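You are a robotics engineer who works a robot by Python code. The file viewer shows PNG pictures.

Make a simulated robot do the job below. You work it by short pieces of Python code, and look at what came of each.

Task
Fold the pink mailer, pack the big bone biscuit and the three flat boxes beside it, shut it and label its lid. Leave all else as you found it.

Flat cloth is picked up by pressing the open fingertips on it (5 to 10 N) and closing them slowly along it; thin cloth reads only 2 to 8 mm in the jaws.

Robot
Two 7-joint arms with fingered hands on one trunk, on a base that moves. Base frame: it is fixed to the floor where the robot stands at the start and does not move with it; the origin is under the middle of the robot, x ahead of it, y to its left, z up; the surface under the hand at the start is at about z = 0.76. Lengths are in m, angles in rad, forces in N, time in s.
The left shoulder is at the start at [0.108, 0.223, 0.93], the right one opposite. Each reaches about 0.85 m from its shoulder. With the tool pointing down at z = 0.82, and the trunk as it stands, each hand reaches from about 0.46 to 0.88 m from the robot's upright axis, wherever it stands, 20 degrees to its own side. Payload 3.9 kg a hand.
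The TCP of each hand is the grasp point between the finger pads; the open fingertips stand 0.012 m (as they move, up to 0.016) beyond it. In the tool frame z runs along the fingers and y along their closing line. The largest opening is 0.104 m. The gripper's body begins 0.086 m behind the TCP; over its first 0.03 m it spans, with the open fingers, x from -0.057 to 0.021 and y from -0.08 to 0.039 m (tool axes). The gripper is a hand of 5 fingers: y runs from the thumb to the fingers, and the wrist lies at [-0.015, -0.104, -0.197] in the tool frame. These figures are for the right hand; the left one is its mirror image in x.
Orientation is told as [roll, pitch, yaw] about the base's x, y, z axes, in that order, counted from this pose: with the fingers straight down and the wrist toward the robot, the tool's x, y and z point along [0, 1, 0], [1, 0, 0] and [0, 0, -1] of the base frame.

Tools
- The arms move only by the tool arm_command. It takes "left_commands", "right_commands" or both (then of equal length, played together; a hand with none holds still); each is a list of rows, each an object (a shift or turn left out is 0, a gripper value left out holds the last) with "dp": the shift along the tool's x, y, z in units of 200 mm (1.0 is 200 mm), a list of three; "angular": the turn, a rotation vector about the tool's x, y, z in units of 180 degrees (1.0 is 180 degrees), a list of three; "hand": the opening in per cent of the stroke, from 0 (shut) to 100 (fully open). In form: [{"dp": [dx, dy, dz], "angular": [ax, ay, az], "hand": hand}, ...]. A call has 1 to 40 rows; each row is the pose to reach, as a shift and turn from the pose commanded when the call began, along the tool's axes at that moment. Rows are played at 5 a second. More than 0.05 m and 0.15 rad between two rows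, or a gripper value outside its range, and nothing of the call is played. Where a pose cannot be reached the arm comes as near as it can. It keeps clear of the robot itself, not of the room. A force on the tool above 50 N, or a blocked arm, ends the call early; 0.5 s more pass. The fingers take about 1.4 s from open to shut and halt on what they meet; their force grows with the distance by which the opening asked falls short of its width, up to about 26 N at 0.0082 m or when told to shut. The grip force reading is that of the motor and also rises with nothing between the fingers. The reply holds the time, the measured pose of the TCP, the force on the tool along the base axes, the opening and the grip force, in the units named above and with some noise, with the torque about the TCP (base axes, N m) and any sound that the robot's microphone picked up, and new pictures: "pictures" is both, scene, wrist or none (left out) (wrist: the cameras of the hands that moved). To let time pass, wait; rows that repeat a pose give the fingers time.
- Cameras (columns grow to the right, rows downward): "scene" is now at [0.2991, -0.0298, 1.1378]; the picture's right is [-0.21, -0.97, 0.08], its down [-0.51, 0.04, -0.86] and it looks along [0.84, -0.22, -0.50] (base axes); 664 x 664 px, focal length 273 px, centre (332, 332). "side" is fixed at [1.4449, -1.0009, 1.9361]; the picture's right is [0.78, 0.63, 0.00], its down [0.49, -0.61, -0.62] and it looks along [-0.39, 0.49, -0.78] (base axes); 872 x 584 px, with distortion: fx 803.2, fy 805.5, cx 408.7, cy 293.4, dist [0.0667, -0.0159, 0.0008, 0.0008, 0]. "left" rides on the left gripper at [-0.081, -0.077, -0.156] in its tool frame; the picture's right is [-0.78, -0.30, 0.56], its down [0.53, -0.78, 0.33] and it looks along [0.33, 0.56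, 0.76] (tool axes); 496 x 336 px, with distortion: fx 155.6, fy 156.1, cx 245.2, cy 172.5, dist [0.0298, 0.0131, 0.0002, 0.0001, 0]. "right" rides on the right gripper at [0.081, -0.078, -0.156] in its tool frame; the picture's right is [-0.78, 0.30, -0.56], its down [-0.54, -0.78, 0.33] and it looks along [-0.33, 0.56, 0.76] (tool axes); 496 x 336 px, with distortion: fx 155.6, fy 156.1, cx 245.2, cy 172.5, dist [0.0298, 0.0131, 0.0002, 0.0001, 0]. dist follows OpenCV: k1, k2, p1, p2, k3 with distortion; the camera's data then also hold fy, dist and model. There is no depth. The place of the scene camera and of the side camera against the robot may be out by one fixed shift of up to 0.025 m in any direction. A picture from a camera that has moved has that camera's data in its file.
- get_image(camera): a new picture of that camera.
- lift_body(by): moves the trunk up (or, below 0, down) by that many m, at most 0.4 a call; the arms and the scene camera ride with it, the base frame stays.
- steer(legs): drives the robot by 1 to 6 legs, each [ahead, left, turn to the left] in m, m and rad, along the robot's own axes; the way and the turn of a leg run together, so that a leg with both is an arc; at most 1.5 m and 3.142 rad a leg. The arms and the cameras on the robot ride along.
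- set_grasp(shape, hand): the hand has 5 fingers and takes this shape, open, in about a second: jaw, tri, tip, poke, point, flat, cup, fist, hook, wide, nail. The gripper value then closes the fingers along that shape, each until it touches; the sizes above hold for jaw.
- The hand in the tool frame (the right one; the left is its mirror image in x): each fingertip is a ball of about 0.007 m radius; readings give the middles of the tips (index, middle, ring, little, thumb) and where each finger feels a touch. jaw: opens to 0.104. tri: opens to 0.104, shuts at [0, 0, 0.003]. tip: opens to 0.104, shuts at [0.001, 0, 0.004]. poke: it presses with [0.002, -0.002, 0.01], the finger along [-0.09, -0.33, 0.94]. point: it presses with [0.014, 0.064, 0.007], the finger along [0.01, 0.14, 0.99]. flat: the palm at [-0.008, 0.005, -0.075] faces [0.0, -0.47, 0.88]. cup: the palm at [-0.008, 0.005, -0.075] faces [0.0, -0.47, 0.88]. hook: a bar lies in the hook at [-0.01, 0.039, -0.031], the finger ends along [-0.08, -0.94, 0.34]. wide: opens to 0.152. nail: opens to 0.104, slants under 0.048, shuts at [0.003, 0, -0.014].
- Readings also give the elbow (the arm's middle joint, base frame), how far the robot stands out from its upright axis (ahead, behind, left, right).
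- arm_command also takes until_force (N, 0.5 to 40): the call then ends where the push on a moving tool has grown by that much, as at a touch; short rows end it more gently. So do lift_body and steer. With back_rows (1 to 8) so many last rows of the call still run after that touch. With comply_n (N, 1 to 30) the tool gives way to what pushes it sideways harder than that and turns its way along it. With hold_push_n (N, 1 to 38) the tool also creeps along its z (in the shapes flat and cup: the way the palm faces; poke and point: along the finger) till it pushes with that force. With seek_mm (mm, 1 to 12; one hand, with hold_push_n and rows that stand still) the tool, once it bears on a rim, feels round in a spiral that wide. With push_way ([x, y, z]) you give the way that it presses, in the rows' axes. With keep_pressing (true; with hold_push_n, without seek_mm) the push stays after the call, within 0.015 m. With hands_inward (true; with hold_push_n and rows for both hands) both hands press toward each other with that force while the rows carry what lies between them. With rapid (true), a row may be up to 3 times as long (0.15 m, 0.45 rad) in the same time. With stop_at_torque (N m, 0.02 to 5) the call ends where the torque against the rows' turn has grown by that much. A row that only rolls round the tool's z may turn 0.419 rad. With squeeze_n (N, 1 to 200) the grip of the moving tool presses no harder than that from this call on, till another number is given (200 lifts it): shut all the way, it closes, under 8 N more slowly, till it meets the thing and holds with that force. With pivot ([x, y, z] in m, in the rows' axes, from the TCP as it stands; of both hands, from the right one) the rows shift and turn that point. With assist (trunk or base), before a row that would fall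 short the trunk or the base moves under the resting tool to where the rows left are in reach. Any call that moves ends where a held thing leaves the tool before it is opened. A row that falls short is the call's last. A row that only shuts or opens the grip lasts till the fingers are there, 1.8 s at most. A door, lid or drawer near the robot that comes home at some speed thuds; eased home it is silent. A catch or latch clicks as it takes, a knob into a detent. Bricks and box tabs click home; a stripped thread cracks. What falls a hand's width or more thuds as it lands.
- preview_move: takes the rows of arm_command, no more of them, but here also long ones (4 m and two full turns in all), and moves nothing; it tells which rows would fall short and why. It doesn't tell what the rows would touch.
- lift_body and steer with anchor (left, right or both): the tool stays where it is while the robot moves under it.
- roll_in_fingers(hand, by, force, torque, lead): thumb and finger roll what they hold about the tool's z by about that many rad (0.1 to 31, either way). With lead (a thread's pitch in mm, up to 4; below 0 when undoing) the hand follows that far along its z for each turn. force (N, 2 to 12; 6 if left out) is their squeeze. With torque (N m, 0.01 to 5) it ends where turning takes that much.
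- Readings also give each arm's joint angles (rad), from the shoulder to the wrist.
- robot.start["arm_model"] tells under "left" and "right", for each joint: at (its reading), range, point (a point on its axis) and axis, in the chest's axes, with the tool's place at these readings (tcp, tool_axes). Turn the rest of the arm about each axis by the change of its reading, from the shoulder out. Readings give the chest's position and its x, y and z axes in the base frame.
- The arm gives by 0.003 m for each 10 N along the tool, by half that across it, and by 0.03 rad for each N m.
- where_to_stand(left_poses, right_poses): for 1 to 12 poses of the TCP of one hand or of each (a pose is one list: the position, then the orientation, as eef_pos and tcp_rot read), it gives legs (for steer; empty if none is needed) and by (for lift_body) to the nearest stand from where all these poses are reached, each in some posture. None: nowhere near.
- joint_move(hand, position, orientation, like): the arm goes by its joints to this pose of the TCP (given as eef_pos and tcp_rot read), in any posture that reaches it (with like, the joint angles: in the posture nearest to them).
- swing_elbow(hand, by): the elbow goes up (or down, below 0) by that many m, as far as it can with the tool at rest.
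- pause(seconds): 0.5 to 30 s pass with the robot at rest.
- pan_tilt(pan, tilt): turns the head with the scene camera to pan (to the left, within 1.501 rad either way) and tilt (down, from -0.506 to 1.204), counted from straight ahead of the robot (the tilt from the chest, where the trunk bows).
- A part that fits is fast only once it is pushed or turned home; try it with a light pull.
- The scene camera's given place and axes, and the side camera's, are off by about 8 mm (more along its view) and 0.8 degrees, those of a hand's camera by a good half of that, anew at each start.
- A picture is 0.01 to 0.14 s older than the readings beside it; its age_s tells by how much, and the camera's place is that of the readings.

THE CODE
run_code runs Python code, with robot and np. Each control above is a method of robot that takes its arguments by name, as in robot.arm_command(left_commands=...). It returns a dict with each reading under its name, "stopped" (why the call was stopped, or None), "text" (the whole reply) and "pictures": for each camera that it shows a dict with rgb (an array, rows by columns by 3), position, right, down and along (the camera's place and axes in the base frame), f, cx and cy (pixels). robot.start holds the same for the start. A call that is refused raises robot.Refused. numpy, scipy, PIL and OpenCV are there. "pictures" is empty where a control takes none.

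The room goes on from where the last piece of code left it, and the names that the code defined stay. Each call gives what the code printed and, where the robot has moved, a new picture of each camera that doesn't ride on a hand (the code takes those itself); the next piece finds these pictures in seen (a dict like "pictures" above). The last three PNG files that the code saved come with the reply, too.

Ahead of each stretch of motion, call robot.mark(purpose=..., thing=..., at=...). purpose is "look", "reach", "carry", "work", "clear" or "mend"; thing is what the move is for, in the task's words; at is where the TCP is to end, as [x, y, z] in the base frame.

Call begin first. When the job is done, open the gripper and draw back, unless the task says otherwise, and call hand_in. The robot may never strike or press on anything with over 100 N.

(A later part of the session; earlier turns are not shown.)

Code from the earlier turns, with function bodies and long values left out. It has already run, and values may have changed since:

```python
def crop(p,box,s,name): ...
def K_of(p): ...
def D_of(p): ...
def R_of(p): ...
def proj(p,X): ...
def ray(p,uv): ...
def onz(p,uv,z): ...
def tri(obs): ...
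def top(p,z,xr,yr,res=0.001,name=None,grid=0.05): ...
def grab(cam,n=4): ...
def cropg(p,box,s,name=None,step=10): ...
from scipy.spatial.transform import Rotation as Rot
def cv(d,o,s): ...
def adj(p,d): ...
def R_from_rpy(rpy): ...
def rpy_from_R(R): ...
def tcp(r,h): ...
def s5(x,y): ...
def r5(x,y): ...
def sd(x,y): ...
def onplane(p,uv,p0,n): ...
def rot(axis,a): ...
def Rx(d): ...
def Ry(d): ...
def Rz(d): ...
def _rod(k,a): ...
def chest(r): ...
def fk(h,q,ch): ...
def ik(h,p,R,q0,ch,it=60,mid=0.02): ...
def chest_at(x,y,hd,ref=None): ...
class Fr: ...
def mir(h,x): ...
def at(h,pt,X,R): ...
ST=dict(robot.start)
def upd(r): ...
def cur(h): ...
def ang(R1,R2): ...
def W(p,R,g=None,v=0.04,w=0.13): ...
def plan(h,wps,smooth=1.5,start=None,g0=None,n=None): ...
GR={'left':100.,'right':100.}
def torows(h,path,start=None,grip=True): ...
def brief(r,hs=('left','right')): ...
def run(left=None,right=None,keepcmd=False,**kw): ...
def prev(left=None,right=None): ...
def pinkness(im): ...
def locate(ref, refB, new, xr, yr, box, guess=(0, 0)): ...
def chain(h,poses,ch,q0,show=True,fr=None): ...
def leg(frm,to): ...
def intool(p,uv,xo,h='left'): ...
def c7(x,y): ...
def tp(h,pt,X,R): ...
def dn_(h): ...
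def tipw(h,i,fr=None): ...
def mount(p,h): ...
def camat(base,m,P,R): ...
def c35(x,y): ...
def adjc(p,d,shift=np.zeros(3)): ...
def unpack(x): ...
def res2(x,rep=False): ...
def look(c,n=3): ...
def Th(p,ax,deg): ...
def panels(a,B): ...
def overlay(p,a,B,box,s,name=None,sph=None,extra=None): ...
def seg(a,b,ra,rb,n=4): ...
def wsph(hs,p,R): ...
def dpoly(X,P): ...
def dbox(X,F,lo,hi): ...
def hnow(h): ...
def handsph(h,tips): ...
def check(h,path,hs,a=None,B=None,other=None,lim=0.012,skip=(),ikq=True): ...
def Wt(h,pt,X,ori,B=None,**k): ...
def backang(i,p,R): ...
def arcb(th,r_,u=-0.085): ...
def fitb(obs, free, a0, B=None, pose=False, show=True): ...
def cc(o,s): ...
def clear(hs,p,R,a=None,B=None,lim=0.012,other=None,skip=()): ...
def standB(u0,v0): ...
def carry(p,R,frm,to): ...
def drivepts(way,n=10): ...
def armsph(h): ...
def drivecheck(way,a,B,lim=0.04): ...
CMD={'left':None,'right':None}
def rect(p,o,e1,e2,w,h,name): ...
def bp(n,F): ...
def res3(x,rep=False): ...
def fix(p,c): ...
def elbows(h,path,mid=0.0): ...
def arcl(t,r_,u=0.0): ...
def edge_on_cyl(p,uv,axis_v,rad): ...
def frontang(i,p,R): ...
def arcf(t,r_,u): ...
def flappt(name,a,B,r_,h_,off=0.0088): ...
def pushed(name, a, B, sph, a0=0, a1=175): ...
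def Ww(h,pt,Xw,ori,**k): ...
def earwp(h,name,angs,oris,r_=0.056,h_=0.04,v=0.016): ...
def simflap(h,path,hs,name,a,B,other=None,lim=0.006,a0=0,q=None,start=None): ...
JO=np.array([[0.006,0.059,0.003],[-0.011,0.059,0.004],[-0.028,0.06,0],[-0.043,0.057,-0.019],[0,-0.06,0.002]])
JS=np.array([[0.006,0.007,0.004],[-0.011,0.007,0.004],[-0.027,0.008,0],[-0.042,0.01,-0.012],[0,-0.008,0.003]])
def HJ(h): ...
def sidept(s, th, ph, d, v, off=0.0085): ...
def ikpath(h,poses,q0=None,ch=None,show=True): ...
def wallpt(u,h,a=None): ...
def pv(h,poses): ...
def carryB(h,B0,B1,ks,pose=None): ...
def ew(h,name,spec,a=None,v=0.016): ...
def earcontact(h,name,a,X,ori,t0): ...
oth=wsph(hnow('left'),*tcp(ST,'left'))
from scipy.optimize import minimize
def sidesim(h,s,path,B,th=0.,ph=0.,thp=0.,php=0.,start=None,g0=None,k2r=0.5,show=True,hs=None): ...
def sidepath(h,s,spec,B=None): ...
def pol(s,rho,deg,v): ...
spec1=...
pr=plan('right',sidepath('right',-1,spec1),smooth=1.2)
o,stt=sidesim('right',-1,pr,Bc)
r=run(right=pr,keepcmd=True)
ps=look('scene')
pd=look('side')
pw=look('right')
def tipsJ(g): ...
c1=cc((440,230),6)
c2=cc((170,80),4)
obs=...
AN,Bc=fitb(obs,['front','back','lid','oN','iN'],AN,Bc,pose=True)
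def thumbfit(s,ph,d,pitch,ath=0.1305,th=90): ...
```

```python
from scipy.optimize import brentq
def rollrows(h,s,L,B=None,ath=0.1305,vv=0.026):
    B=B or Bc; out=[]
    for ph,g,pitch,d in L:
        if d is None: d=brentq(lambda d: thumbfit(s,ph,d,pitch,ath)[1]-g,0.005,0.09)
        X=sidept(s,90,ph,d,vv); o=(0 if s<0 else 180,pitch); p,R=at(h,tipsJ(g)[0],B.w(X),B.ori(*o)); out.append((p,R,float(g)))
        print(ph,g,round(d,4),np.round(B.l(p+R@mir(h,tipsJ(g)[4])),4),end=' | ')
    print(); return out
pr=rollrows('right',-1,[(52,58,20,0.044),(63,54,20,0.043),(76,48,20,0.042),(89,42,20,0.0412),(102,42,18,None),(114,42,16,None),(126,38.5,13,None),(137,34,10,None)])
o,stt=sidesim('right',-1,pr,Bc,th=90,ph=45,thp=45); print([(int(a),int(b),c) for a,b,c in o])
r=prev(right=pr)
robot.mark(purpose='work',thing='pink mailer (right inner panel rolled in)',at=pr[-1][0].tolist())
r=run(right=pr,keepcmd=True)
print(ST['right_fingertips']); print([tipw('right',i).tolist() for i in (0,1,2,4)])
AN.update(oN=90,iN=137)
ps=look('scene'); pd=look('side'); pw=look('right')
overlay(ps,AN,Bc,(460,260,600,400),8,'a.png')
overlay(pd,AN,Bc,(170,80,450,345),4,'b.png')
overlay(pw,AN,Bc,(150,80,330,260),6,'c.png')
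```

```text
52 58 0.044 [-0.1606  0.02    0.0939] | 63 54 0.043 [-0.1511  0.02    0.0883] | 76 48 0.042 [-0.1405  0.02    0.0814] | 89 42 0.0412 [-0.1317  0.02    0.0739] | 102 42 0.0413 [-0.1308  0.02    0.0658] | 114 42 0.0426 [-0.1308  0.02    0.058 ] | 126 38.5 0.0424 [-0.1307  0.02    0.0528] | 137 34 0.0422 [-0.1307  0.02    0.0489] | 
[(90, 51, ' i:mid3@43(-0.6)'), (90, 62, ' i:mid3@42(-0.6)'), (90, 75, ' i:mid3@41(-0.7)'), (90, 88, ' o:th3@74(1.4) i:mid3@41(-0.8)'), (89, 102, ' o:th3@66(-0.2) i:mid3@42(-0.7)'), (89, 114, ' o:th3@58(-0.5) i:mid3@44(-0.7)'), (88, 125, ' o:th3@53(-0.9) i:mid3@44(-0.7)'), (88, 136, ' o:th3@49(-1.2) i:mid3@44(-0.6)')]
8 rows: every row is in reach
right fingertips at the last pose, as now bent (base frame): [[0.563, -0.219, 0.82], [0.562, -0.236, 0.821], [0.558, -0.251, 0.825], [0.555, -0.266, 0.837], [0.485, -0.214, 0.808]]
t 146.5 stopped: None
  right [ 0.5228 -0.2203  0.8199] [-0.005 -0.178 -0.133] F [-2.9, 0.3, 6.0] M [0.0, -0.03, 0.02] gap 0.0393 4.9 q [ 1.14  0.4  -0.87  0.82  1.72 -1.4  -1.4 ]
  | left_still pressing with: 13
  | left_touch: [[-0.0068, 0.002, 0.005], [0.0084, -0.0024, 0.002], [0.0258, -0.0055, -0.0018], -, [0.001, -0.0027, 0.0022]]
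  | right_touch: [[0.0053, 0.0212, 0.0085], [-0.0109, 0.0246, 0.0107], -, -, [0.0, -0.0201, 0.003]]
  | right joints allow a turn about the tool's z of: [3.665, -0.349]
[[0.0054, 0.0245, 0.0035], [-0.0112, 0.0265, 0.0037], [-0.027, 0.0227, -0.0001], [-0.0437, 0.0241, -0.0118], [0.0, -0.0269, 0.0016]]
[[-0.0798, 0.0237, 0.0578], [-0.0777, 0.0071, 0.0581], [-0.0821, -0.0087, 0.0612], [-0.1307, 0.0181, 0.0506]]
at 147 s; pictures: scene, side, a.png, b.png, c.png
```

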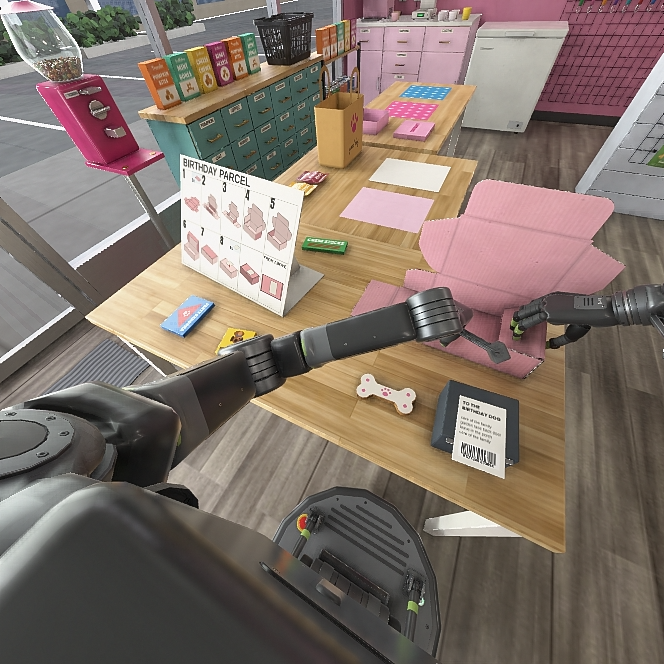

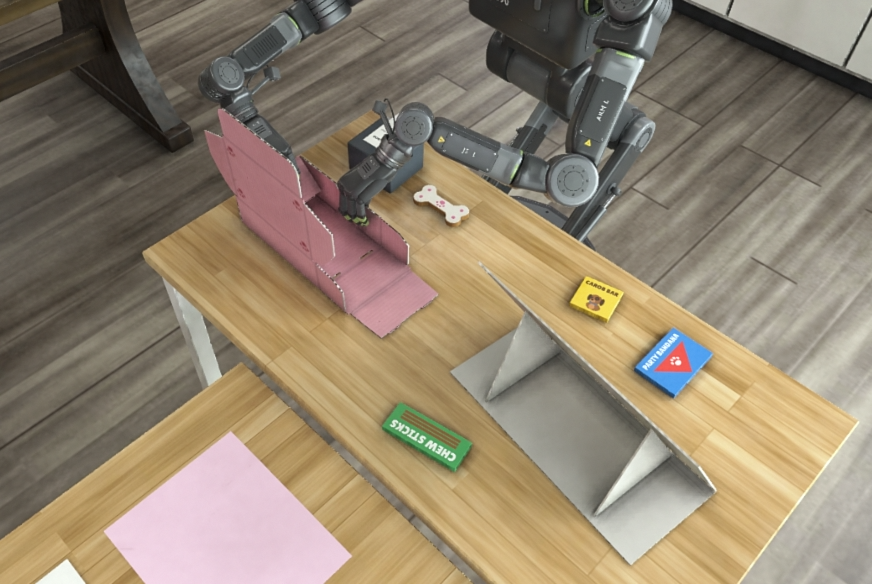

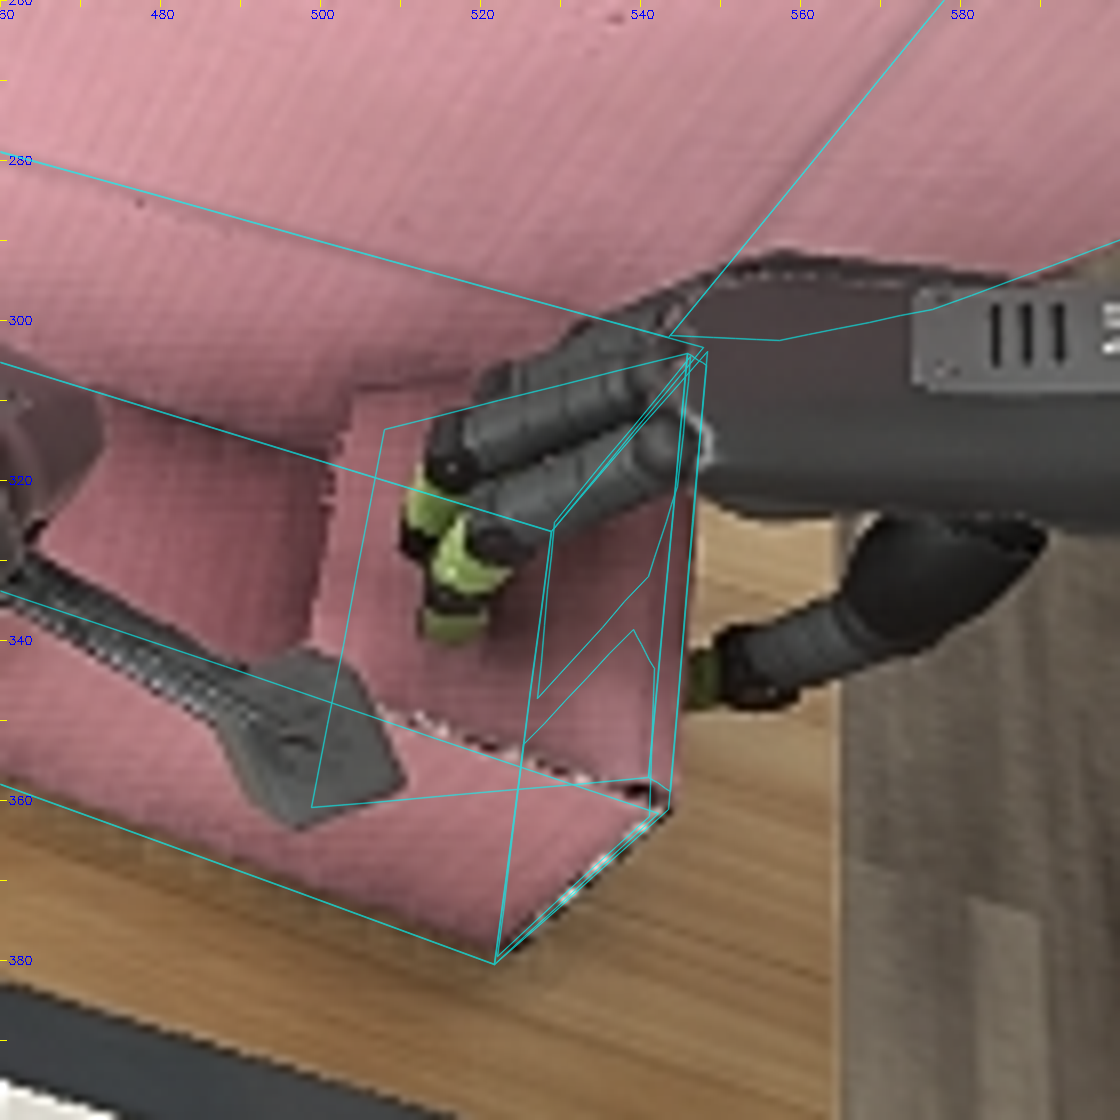

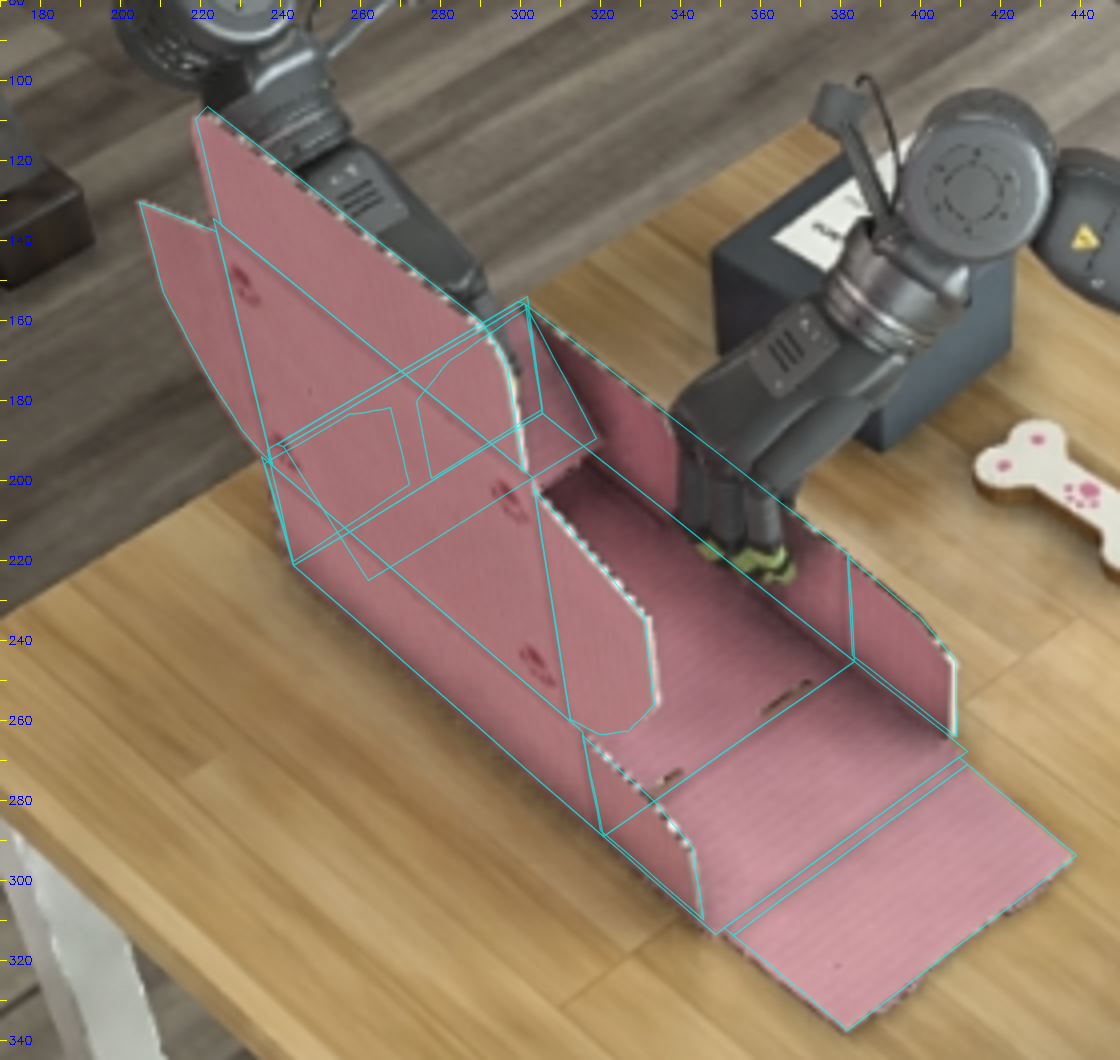

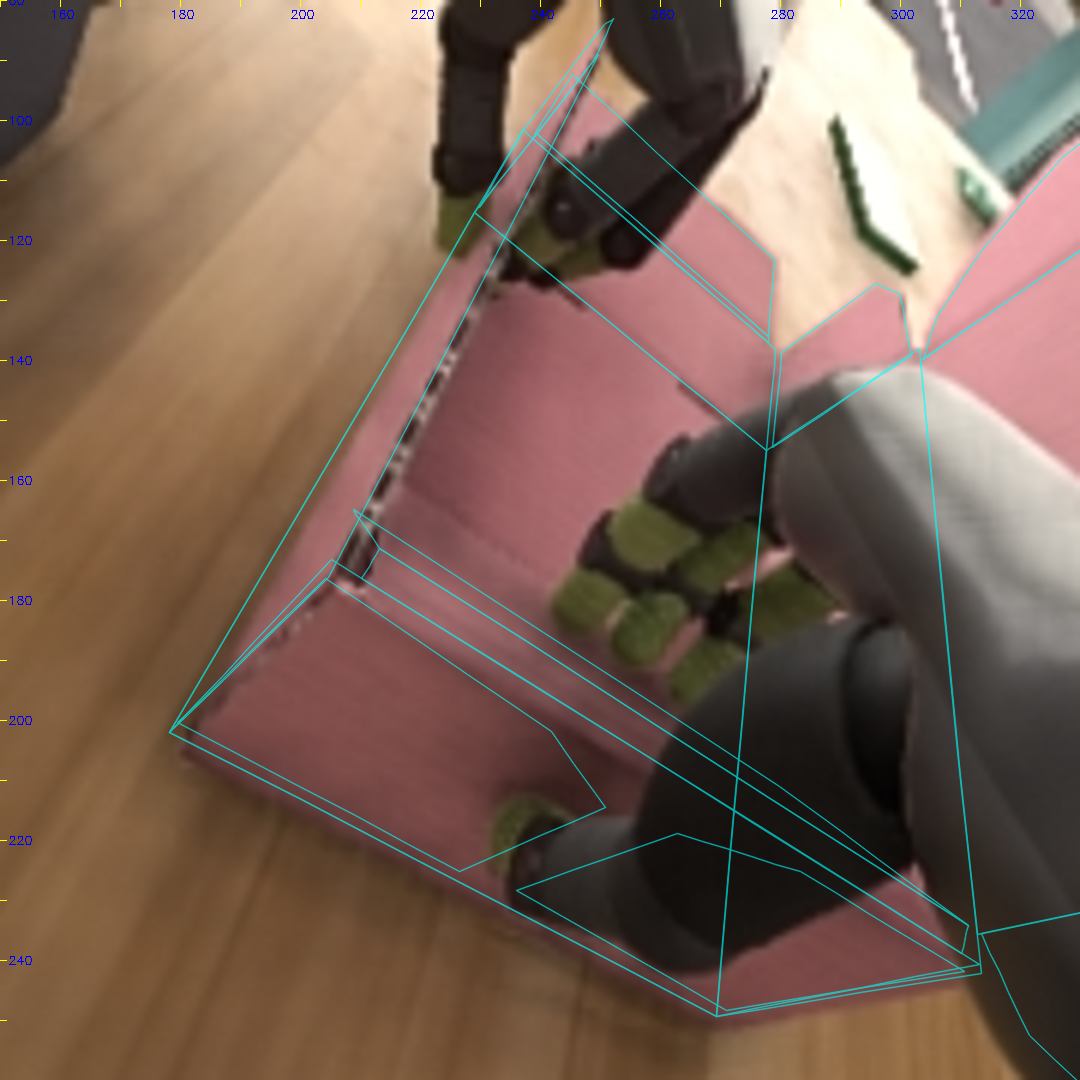

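```python
pr=[]
for h_,g,pitch in [(0.047,27,7),(0.0445,20,4.5),(0.0425,13,2),(0.041,7,0)]:
    p,R=at('right',tipsJ(g)[4],Bc.w((-0.1303,0.02,h_)),Bc.ori(0,pitch)); pr.append((p,R,float(g)))
    print(np.round(Bc.l(p+R@tipsJ(g)[0]),4))
pr.append((pr[-1][0],pr[-1][1],0.0))
robot.mark(purpose='work',thing='pink mailer (right inner panel, tabs home)',at=pr[-1][0].tolist())
r=run(right=pr,keepcmd=True,squeeze_n=200)
print(ST['right_fingertips']); print([tipw('right',i).tolist() for i in (0,1,2,4)])
AN.update(oN=90,iN=180)
ps=look('scene'); pd=look('side'); pw=look('right'); pl_=look('left')
overlay(ps,AN,Bc,(460,260,600,400),8,'a.png')
overlay(pd,AN,Bc,(230,120,370,260),8,'b.png')
overlay(pl_,AN,Bc,(0,0,496,336),2.3,'c.png')
```

```text
[-0.0874  0.026   0.0513]
[-0.0945  0.026   0.0463]
[-0.1018  0.026   0.0425]
[-0.108  0.026  0.04 ]
t 148.2 stopped: stopped in row 4 (right hand): the held thing left the tool; the commanded pose is now the measured one
  right [ 0.5124 -0.2201  0.8069] [-0.011 -0.008 -0.136] F [1.8, 0.0, 0.6] M [0.01, -0.01, 0.0] gap 0.0269 7.5 q [ 1.17  0.4  -0.94  0.86  1.6  -1.39 -1.32]
  | left_still pressing with: 13
  | left_touch: [[-0.0058, 0.0013, 0.0051], [0.0095, -0.0021, 0.0013], [0.0261, -0.0075, -0.0011], -, [0.001, -0.0033, 0.0016]]
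  | right_touch: [[0.0052, 0.0154, 0.0066], [-0.0112, 0.0147, 0.006], -, -, [0.0007, -0.0103, 0.002]]
  | right joints allow a turn about the tool's z of: [3.665, -0.349]
  | stopped in row 4 (right hand): the held thing left the tool; the commanded pose is now the measured one
[[0.0058, 0.0203, 0.0045], [-0.0104, 0.0201, 0.003], [-0.0273, 0.0209, 0.0002], [-0.042, 0.018, -0.0121], [0.0006, -0.0174, 0.0025]]
[[-0.0945, 0.0227, 0.0395], [-0.0947, 0.0065, 0.0412], [-0.0939, -0.0103, 0.0442], [-0.1322, 0.0175, 0.0413]]
at 149 s; pictures: scene, side, a.png, b.png, c.png
```

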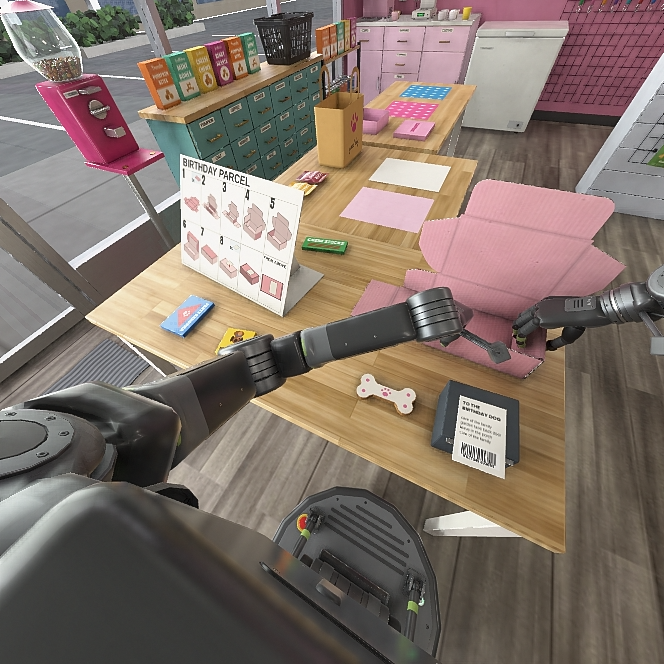

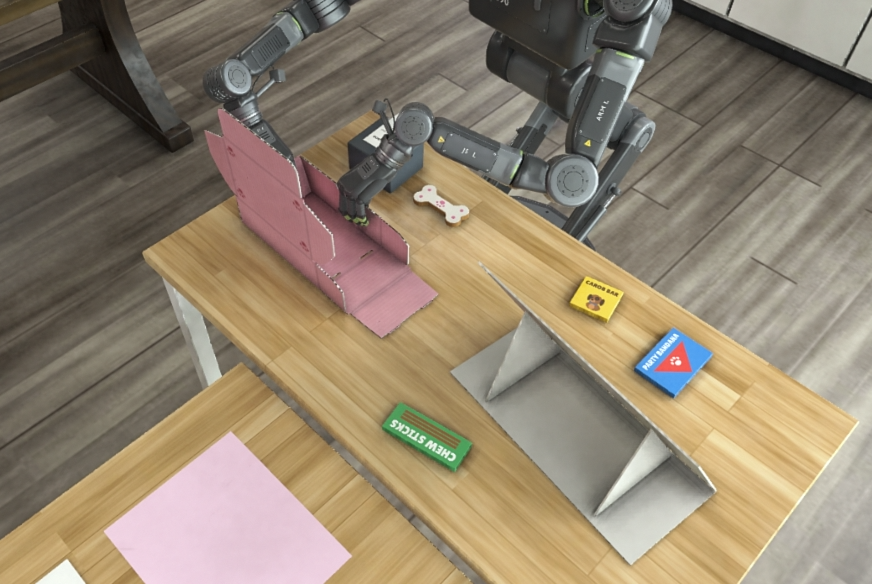

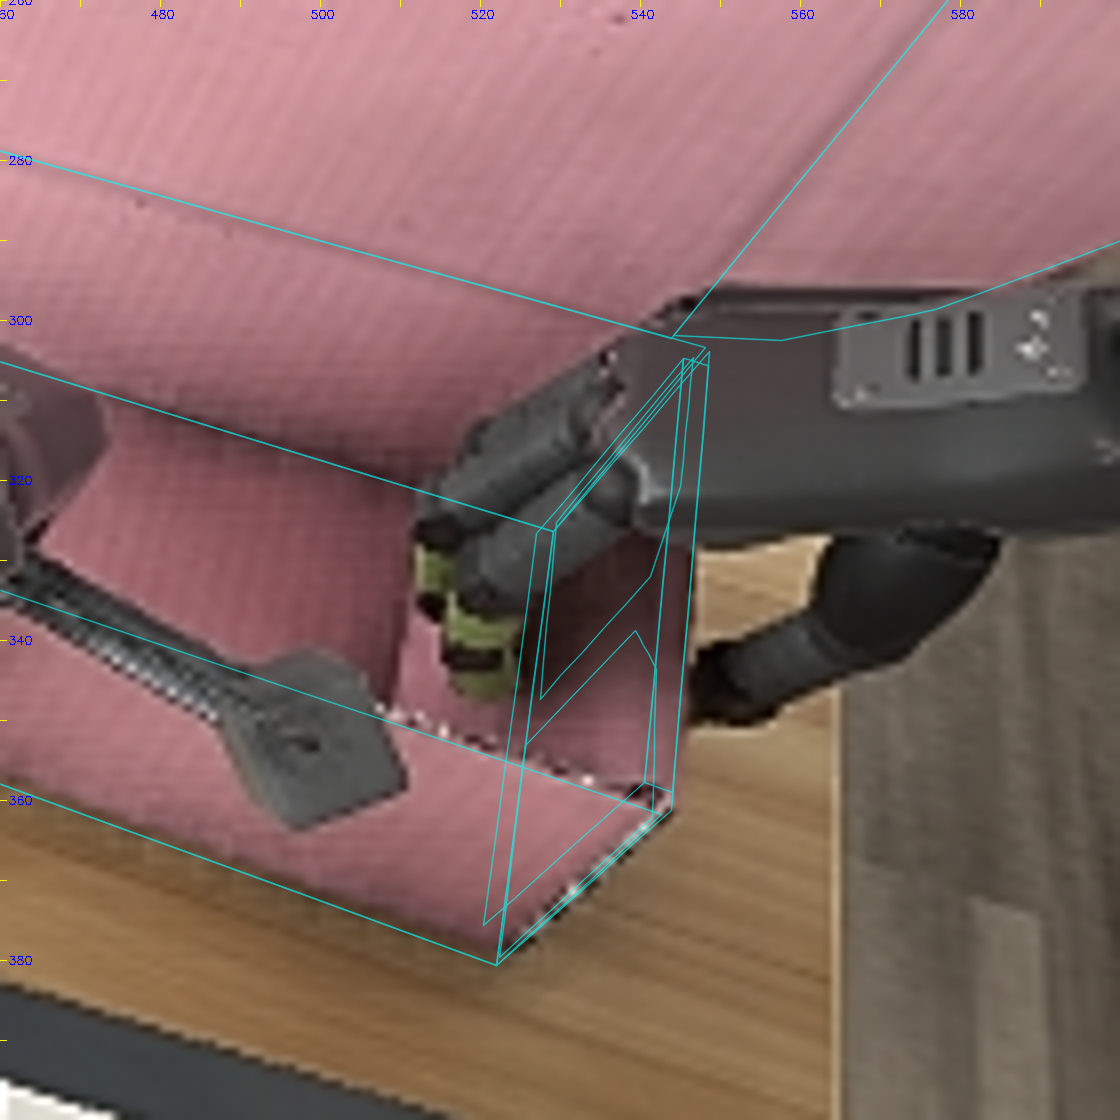

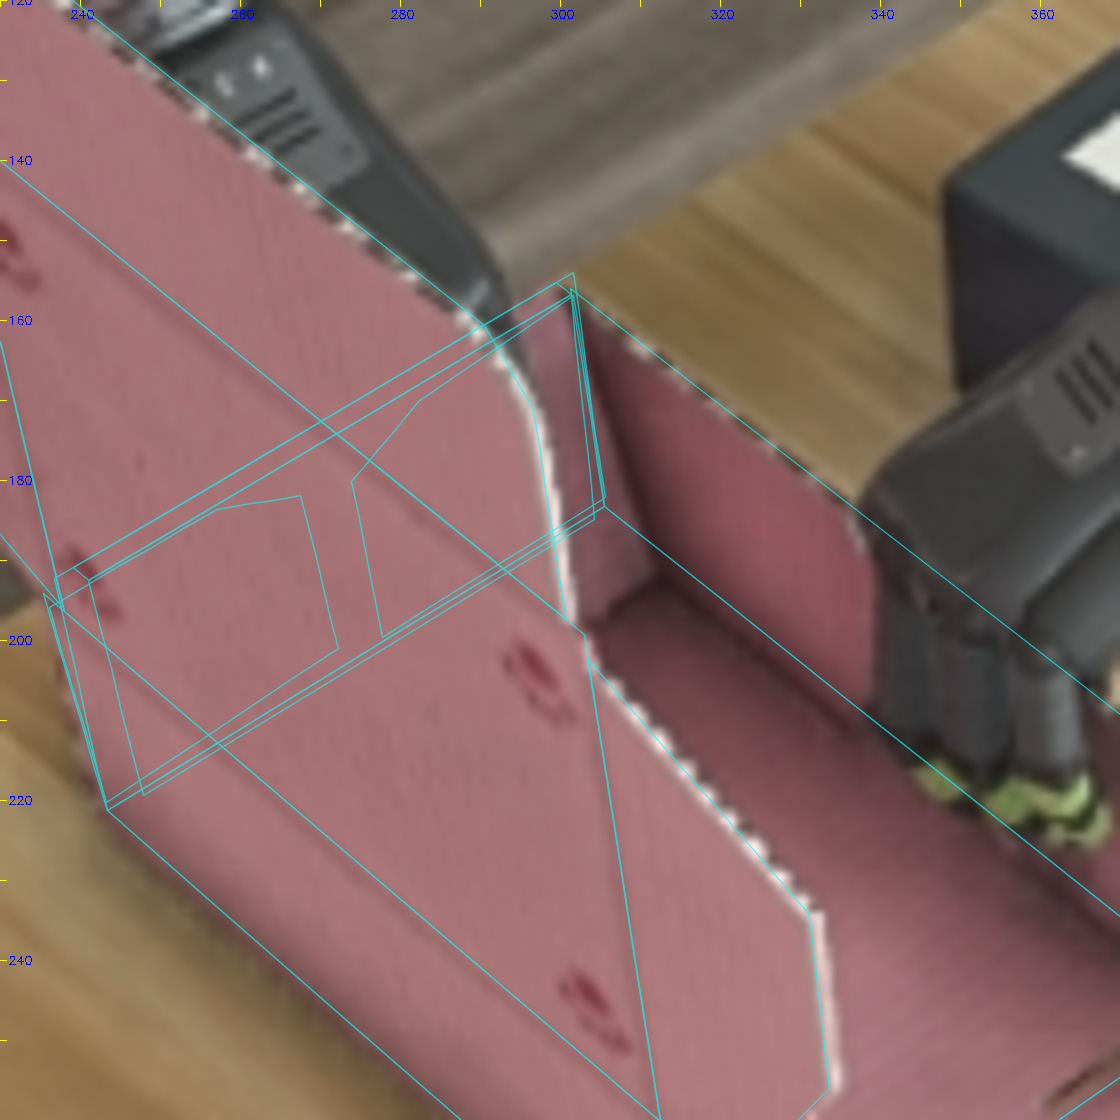

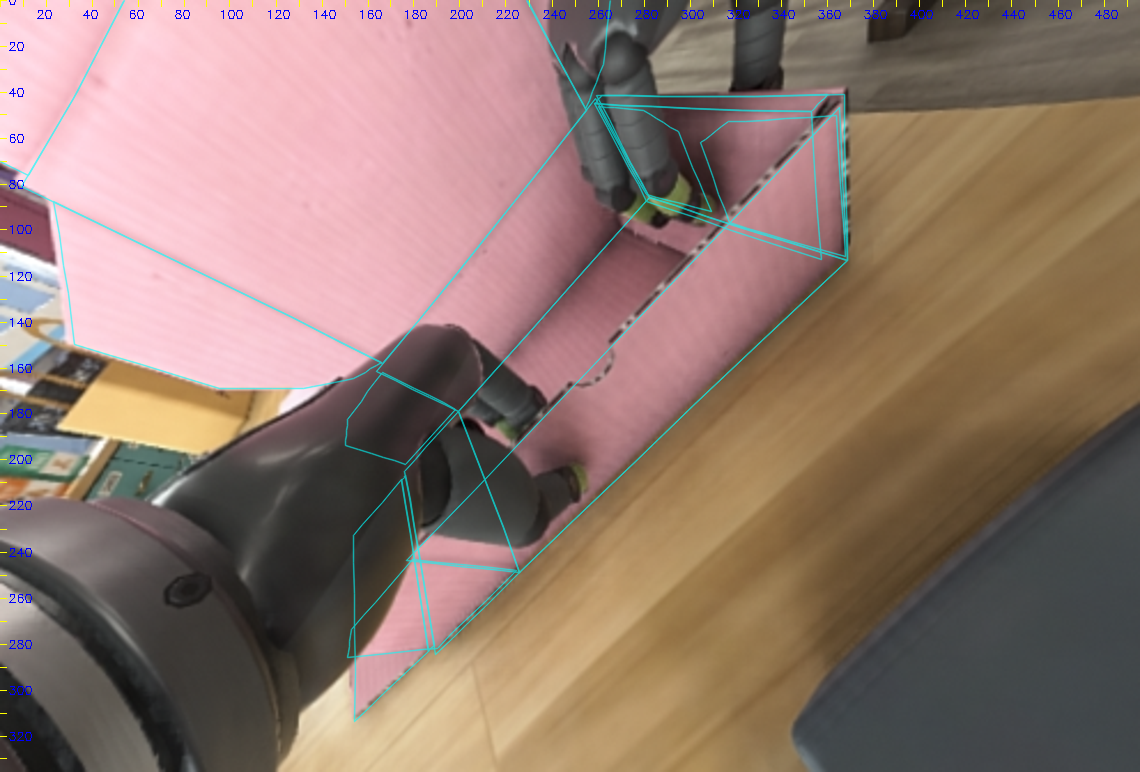

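```python
CMD['right']=None; GR['right']=20
p,R=cur('right'); print(Bc.l(p))
p2=Bc.w((-0.1187,0.0175,0.043))
r=run(right=[(p2,R,0.0),(p2,R,0.0)],keepcmd=True)
if r['stopped']:
    r=robot.arm_command(right_commands=[{'hand':0}]); brief(r,['right']); GR['right']=0
print(ST['right_fingertips']); print([tipw('right',i).tolist() for i in (0,1,2,4)])
ps=look('scene'); pd=look('side'); pw=look('right'); pl_=look('left')
overlay(ps,AN,Bc,(460,260,600,400),8,'a.png')
overlay(pd,AN,Bc,(230,120,370,260),8,'b.png')
overlay(pl_,None,Bc,(220,10,400,150),6,'c.png')
```

```text
[-0.1148399  0.0169696  0.0439489]
t 149.4 stopped: None
  right [ 0.5107 -0.2185  0.8067] [-0.013 -0.013 -0.134] F [2.7, -0.1, 2.2] M [-0.01, -0.1, 0.08] gap 0.0206 16.7 q [ 1.17  0.41 -0.94  0.86  1.6  -1.4  -1.33]
  | left_still pressing with: 13
  | left_touch: [[-0.0063, 0.002, 0.0046], [0.0086, -0.002, 0.003], [0.0264, -0.0068, -0.0011], -, [0.0008, -0.0029, 0.0019]]
  | right_touch: [[0.0058, 0.0133, 0.0044], [-0.0109, 0.0134, 0.0044], [-0.027, 0.0126, 0.0013], -, [0.0013, -0.0077, 0.0027]]
  | right joints allow a turn about the tool's z of: [3.665, -0.349]
[[0.0067, 0.0183, 0.0044], [-0.0109, 0.0175, 0.0045], [-0.0265, 0.0183, -0.0001], [-0.0416, 0.0153, -0.0121], [0.0014, -0.0129, 0.0018]]
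[[-0.0984, 0.025, 0.0395], [-0.0992, 0.0074, 0.0396], [-0.0984, -0.0081, 0.0444], [-0.1296, 0.0197, 0.0418]]
at 149 s; pictures: scene, side, a.png, b.png, c.png
```

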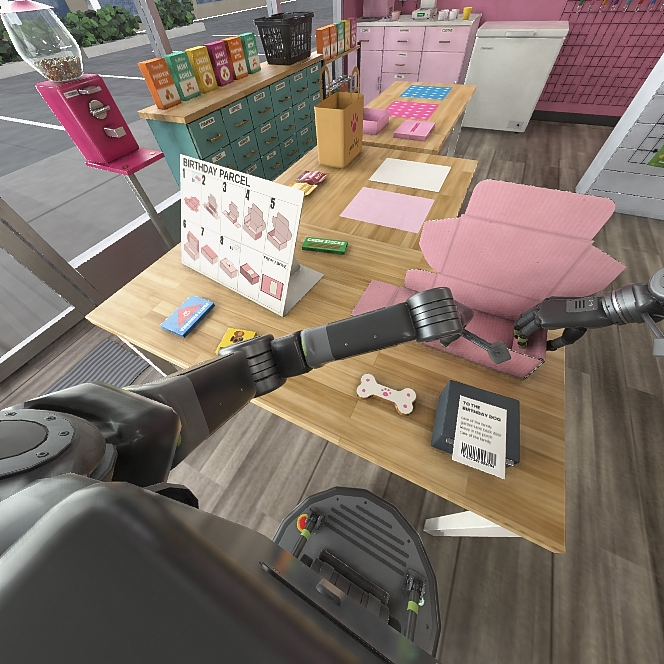

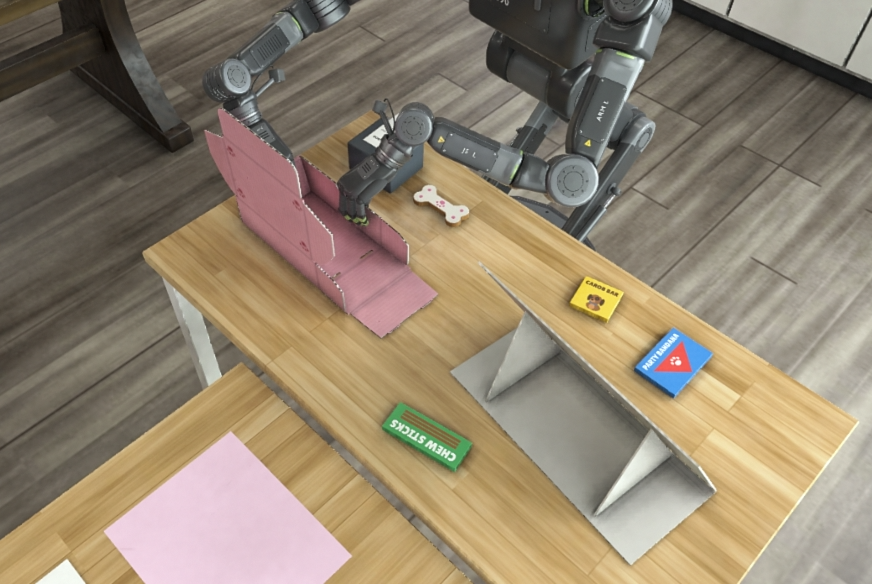

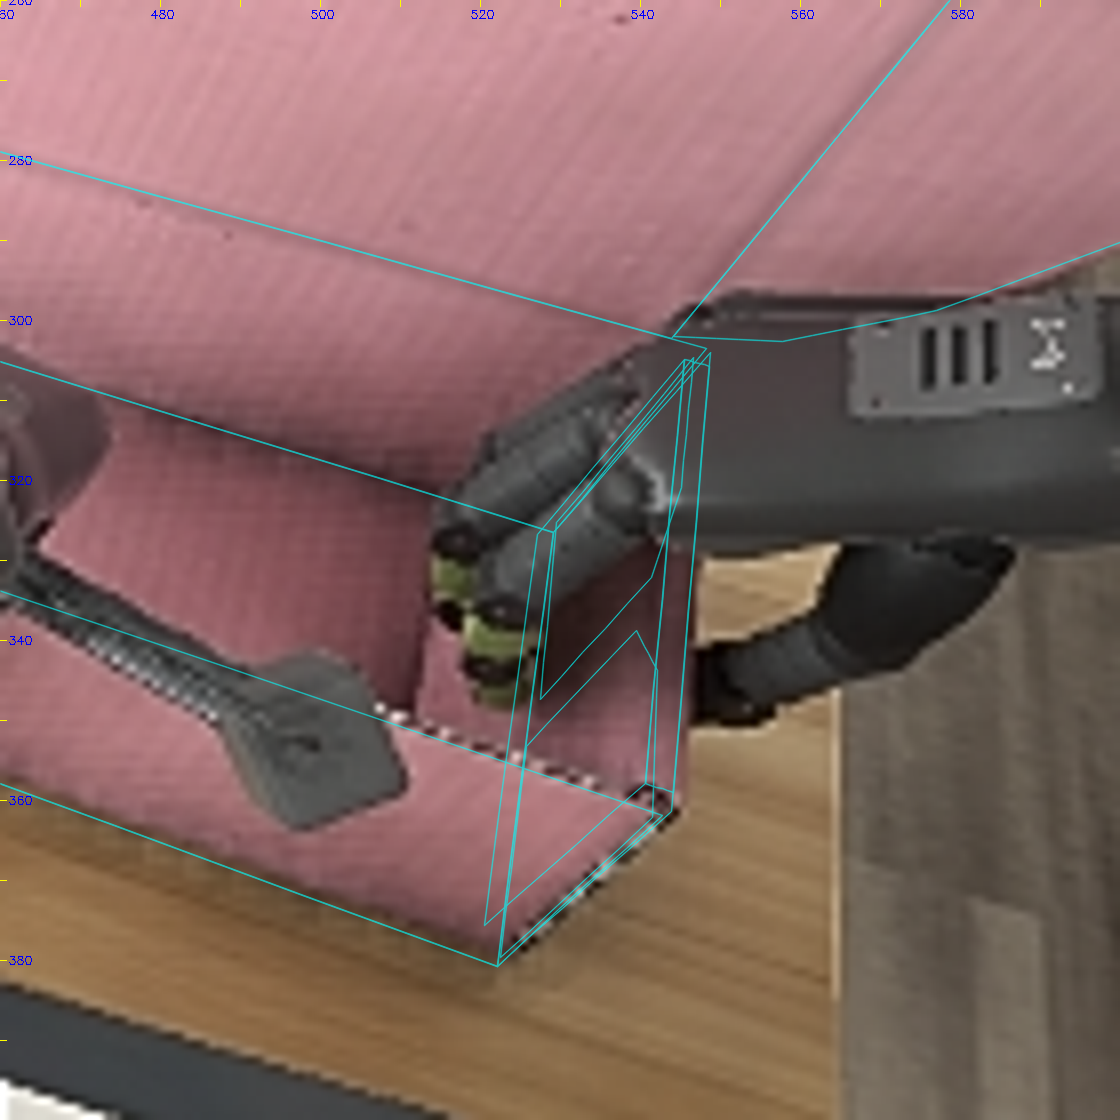

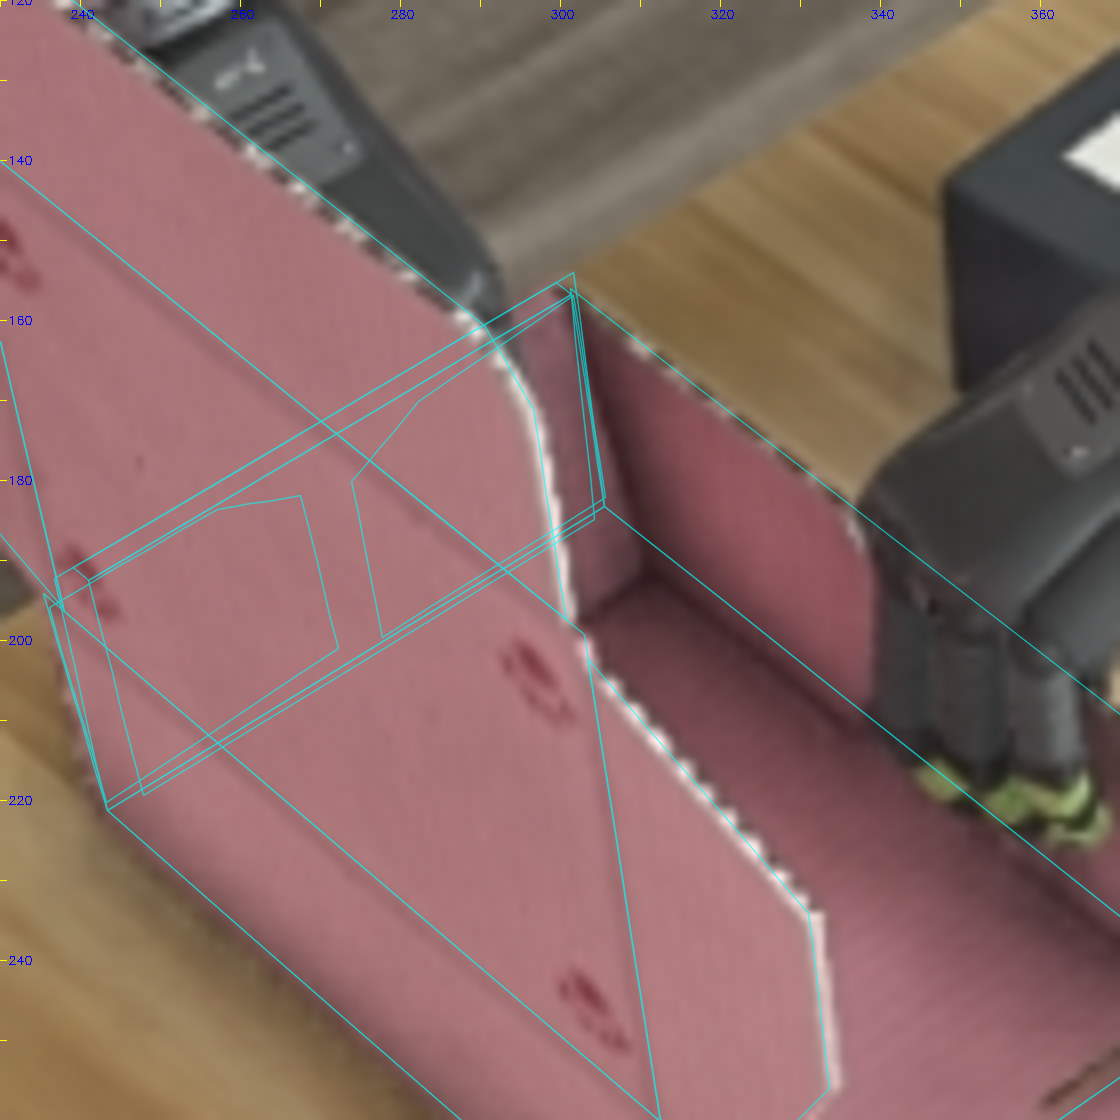

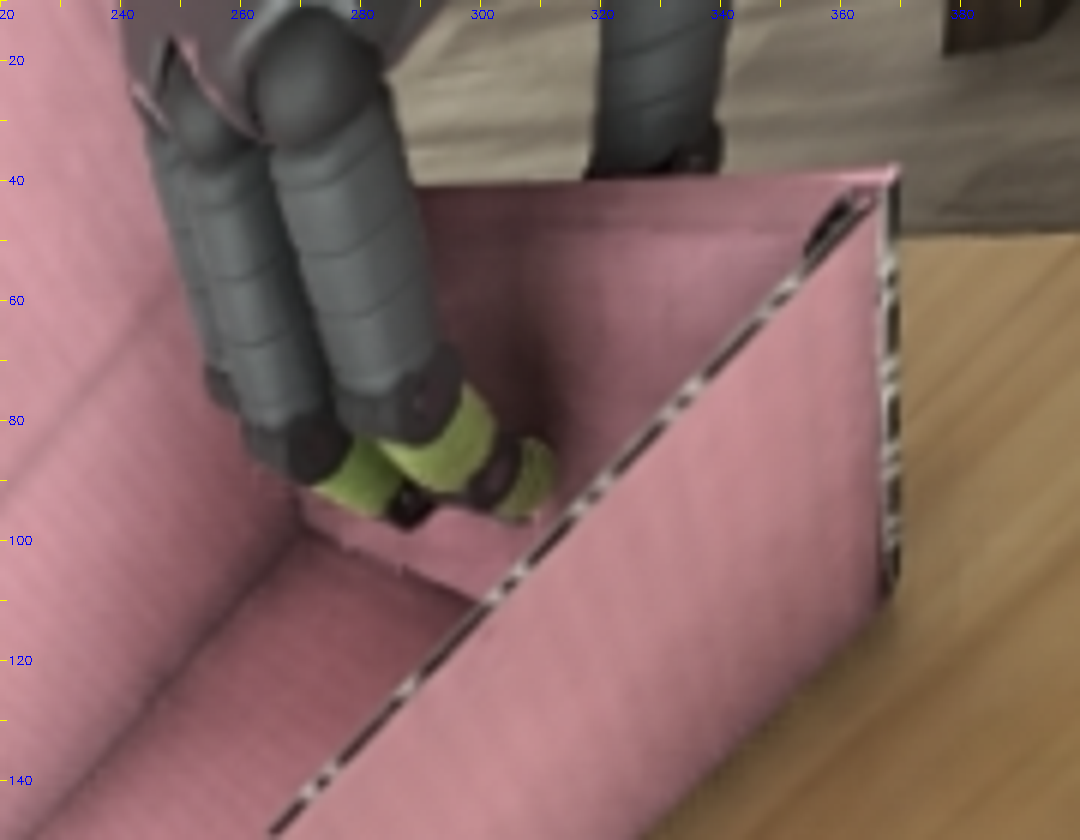

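```python
r=robot.arm_command(right_commands=[{'hand':0}]*3); brief(r,['right'])
print(ST['right_fingertips']); print([tipw('right',i).tolist() for i in (0,1,2,4)])
ps=look('scene'); pd=look('side'); pw=look('right'); pl_=look('left')
overlay(ps,AN,Bc,(460,260,600,400),8,'a.png')
overlay(pd,None,Bc,(270,140,340,210),14,'b.png')
overlay(pl_,None,Bc,(220,10,400,150),6,'c.png')
```

```text
t 150.5 stopped: None
  right [ 0.5102 -0.2196  0.8072] [-0.013 -0.013 -0.134] F [1.5, 0.0, 3.2] M [-0.01, -0.12, 0.09] gap 0.0184 26.1 q [ 1.17  0.41 -0.94  0.86  1.6  -1.4  -1.33]
  | left_mean force: [2.41, -0.39, 13.2]
  | left_still pressing with: 13
  | left_touch: [[-0.0073, 0.0019, 0.0042], [0.0104, -0.0022, 0.0033], [0.0259, -0.0072, -0.0005], -, [0.0013, -0.0029, 0.0028]]
  | right_mean force: [2.31, -0.03, 2.87]
  | right_touch: [[0.0071, 0.0134, 0.0048], [-0.0112, 0.0135, 0.0048], [-0.0272, 0.0115, 0.0015], -, [0.0012, -0.0085, 0.0022]]
  | right joints allow a turn about the tool's z of: [3.665, -0.349]
[[0.0062, 0.0171, 0.0047], [-0.0109, 0.0175, 0.0045], [-0.0277, 0.0172, 0.0006], [-0.0423, 0.014, -0.0116], [0.0014, -0.0129, 0.0018]]
[[-0.0999, 0.0233, 0.0397], [-0.0995, 0.0063, 0.0401], [-0.0998, -0.0105, 0.0442], [-0.13, 0.0185, 0.0423]]
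at 151 s; pictures: scene, side, a.png, b.png, c.png
```

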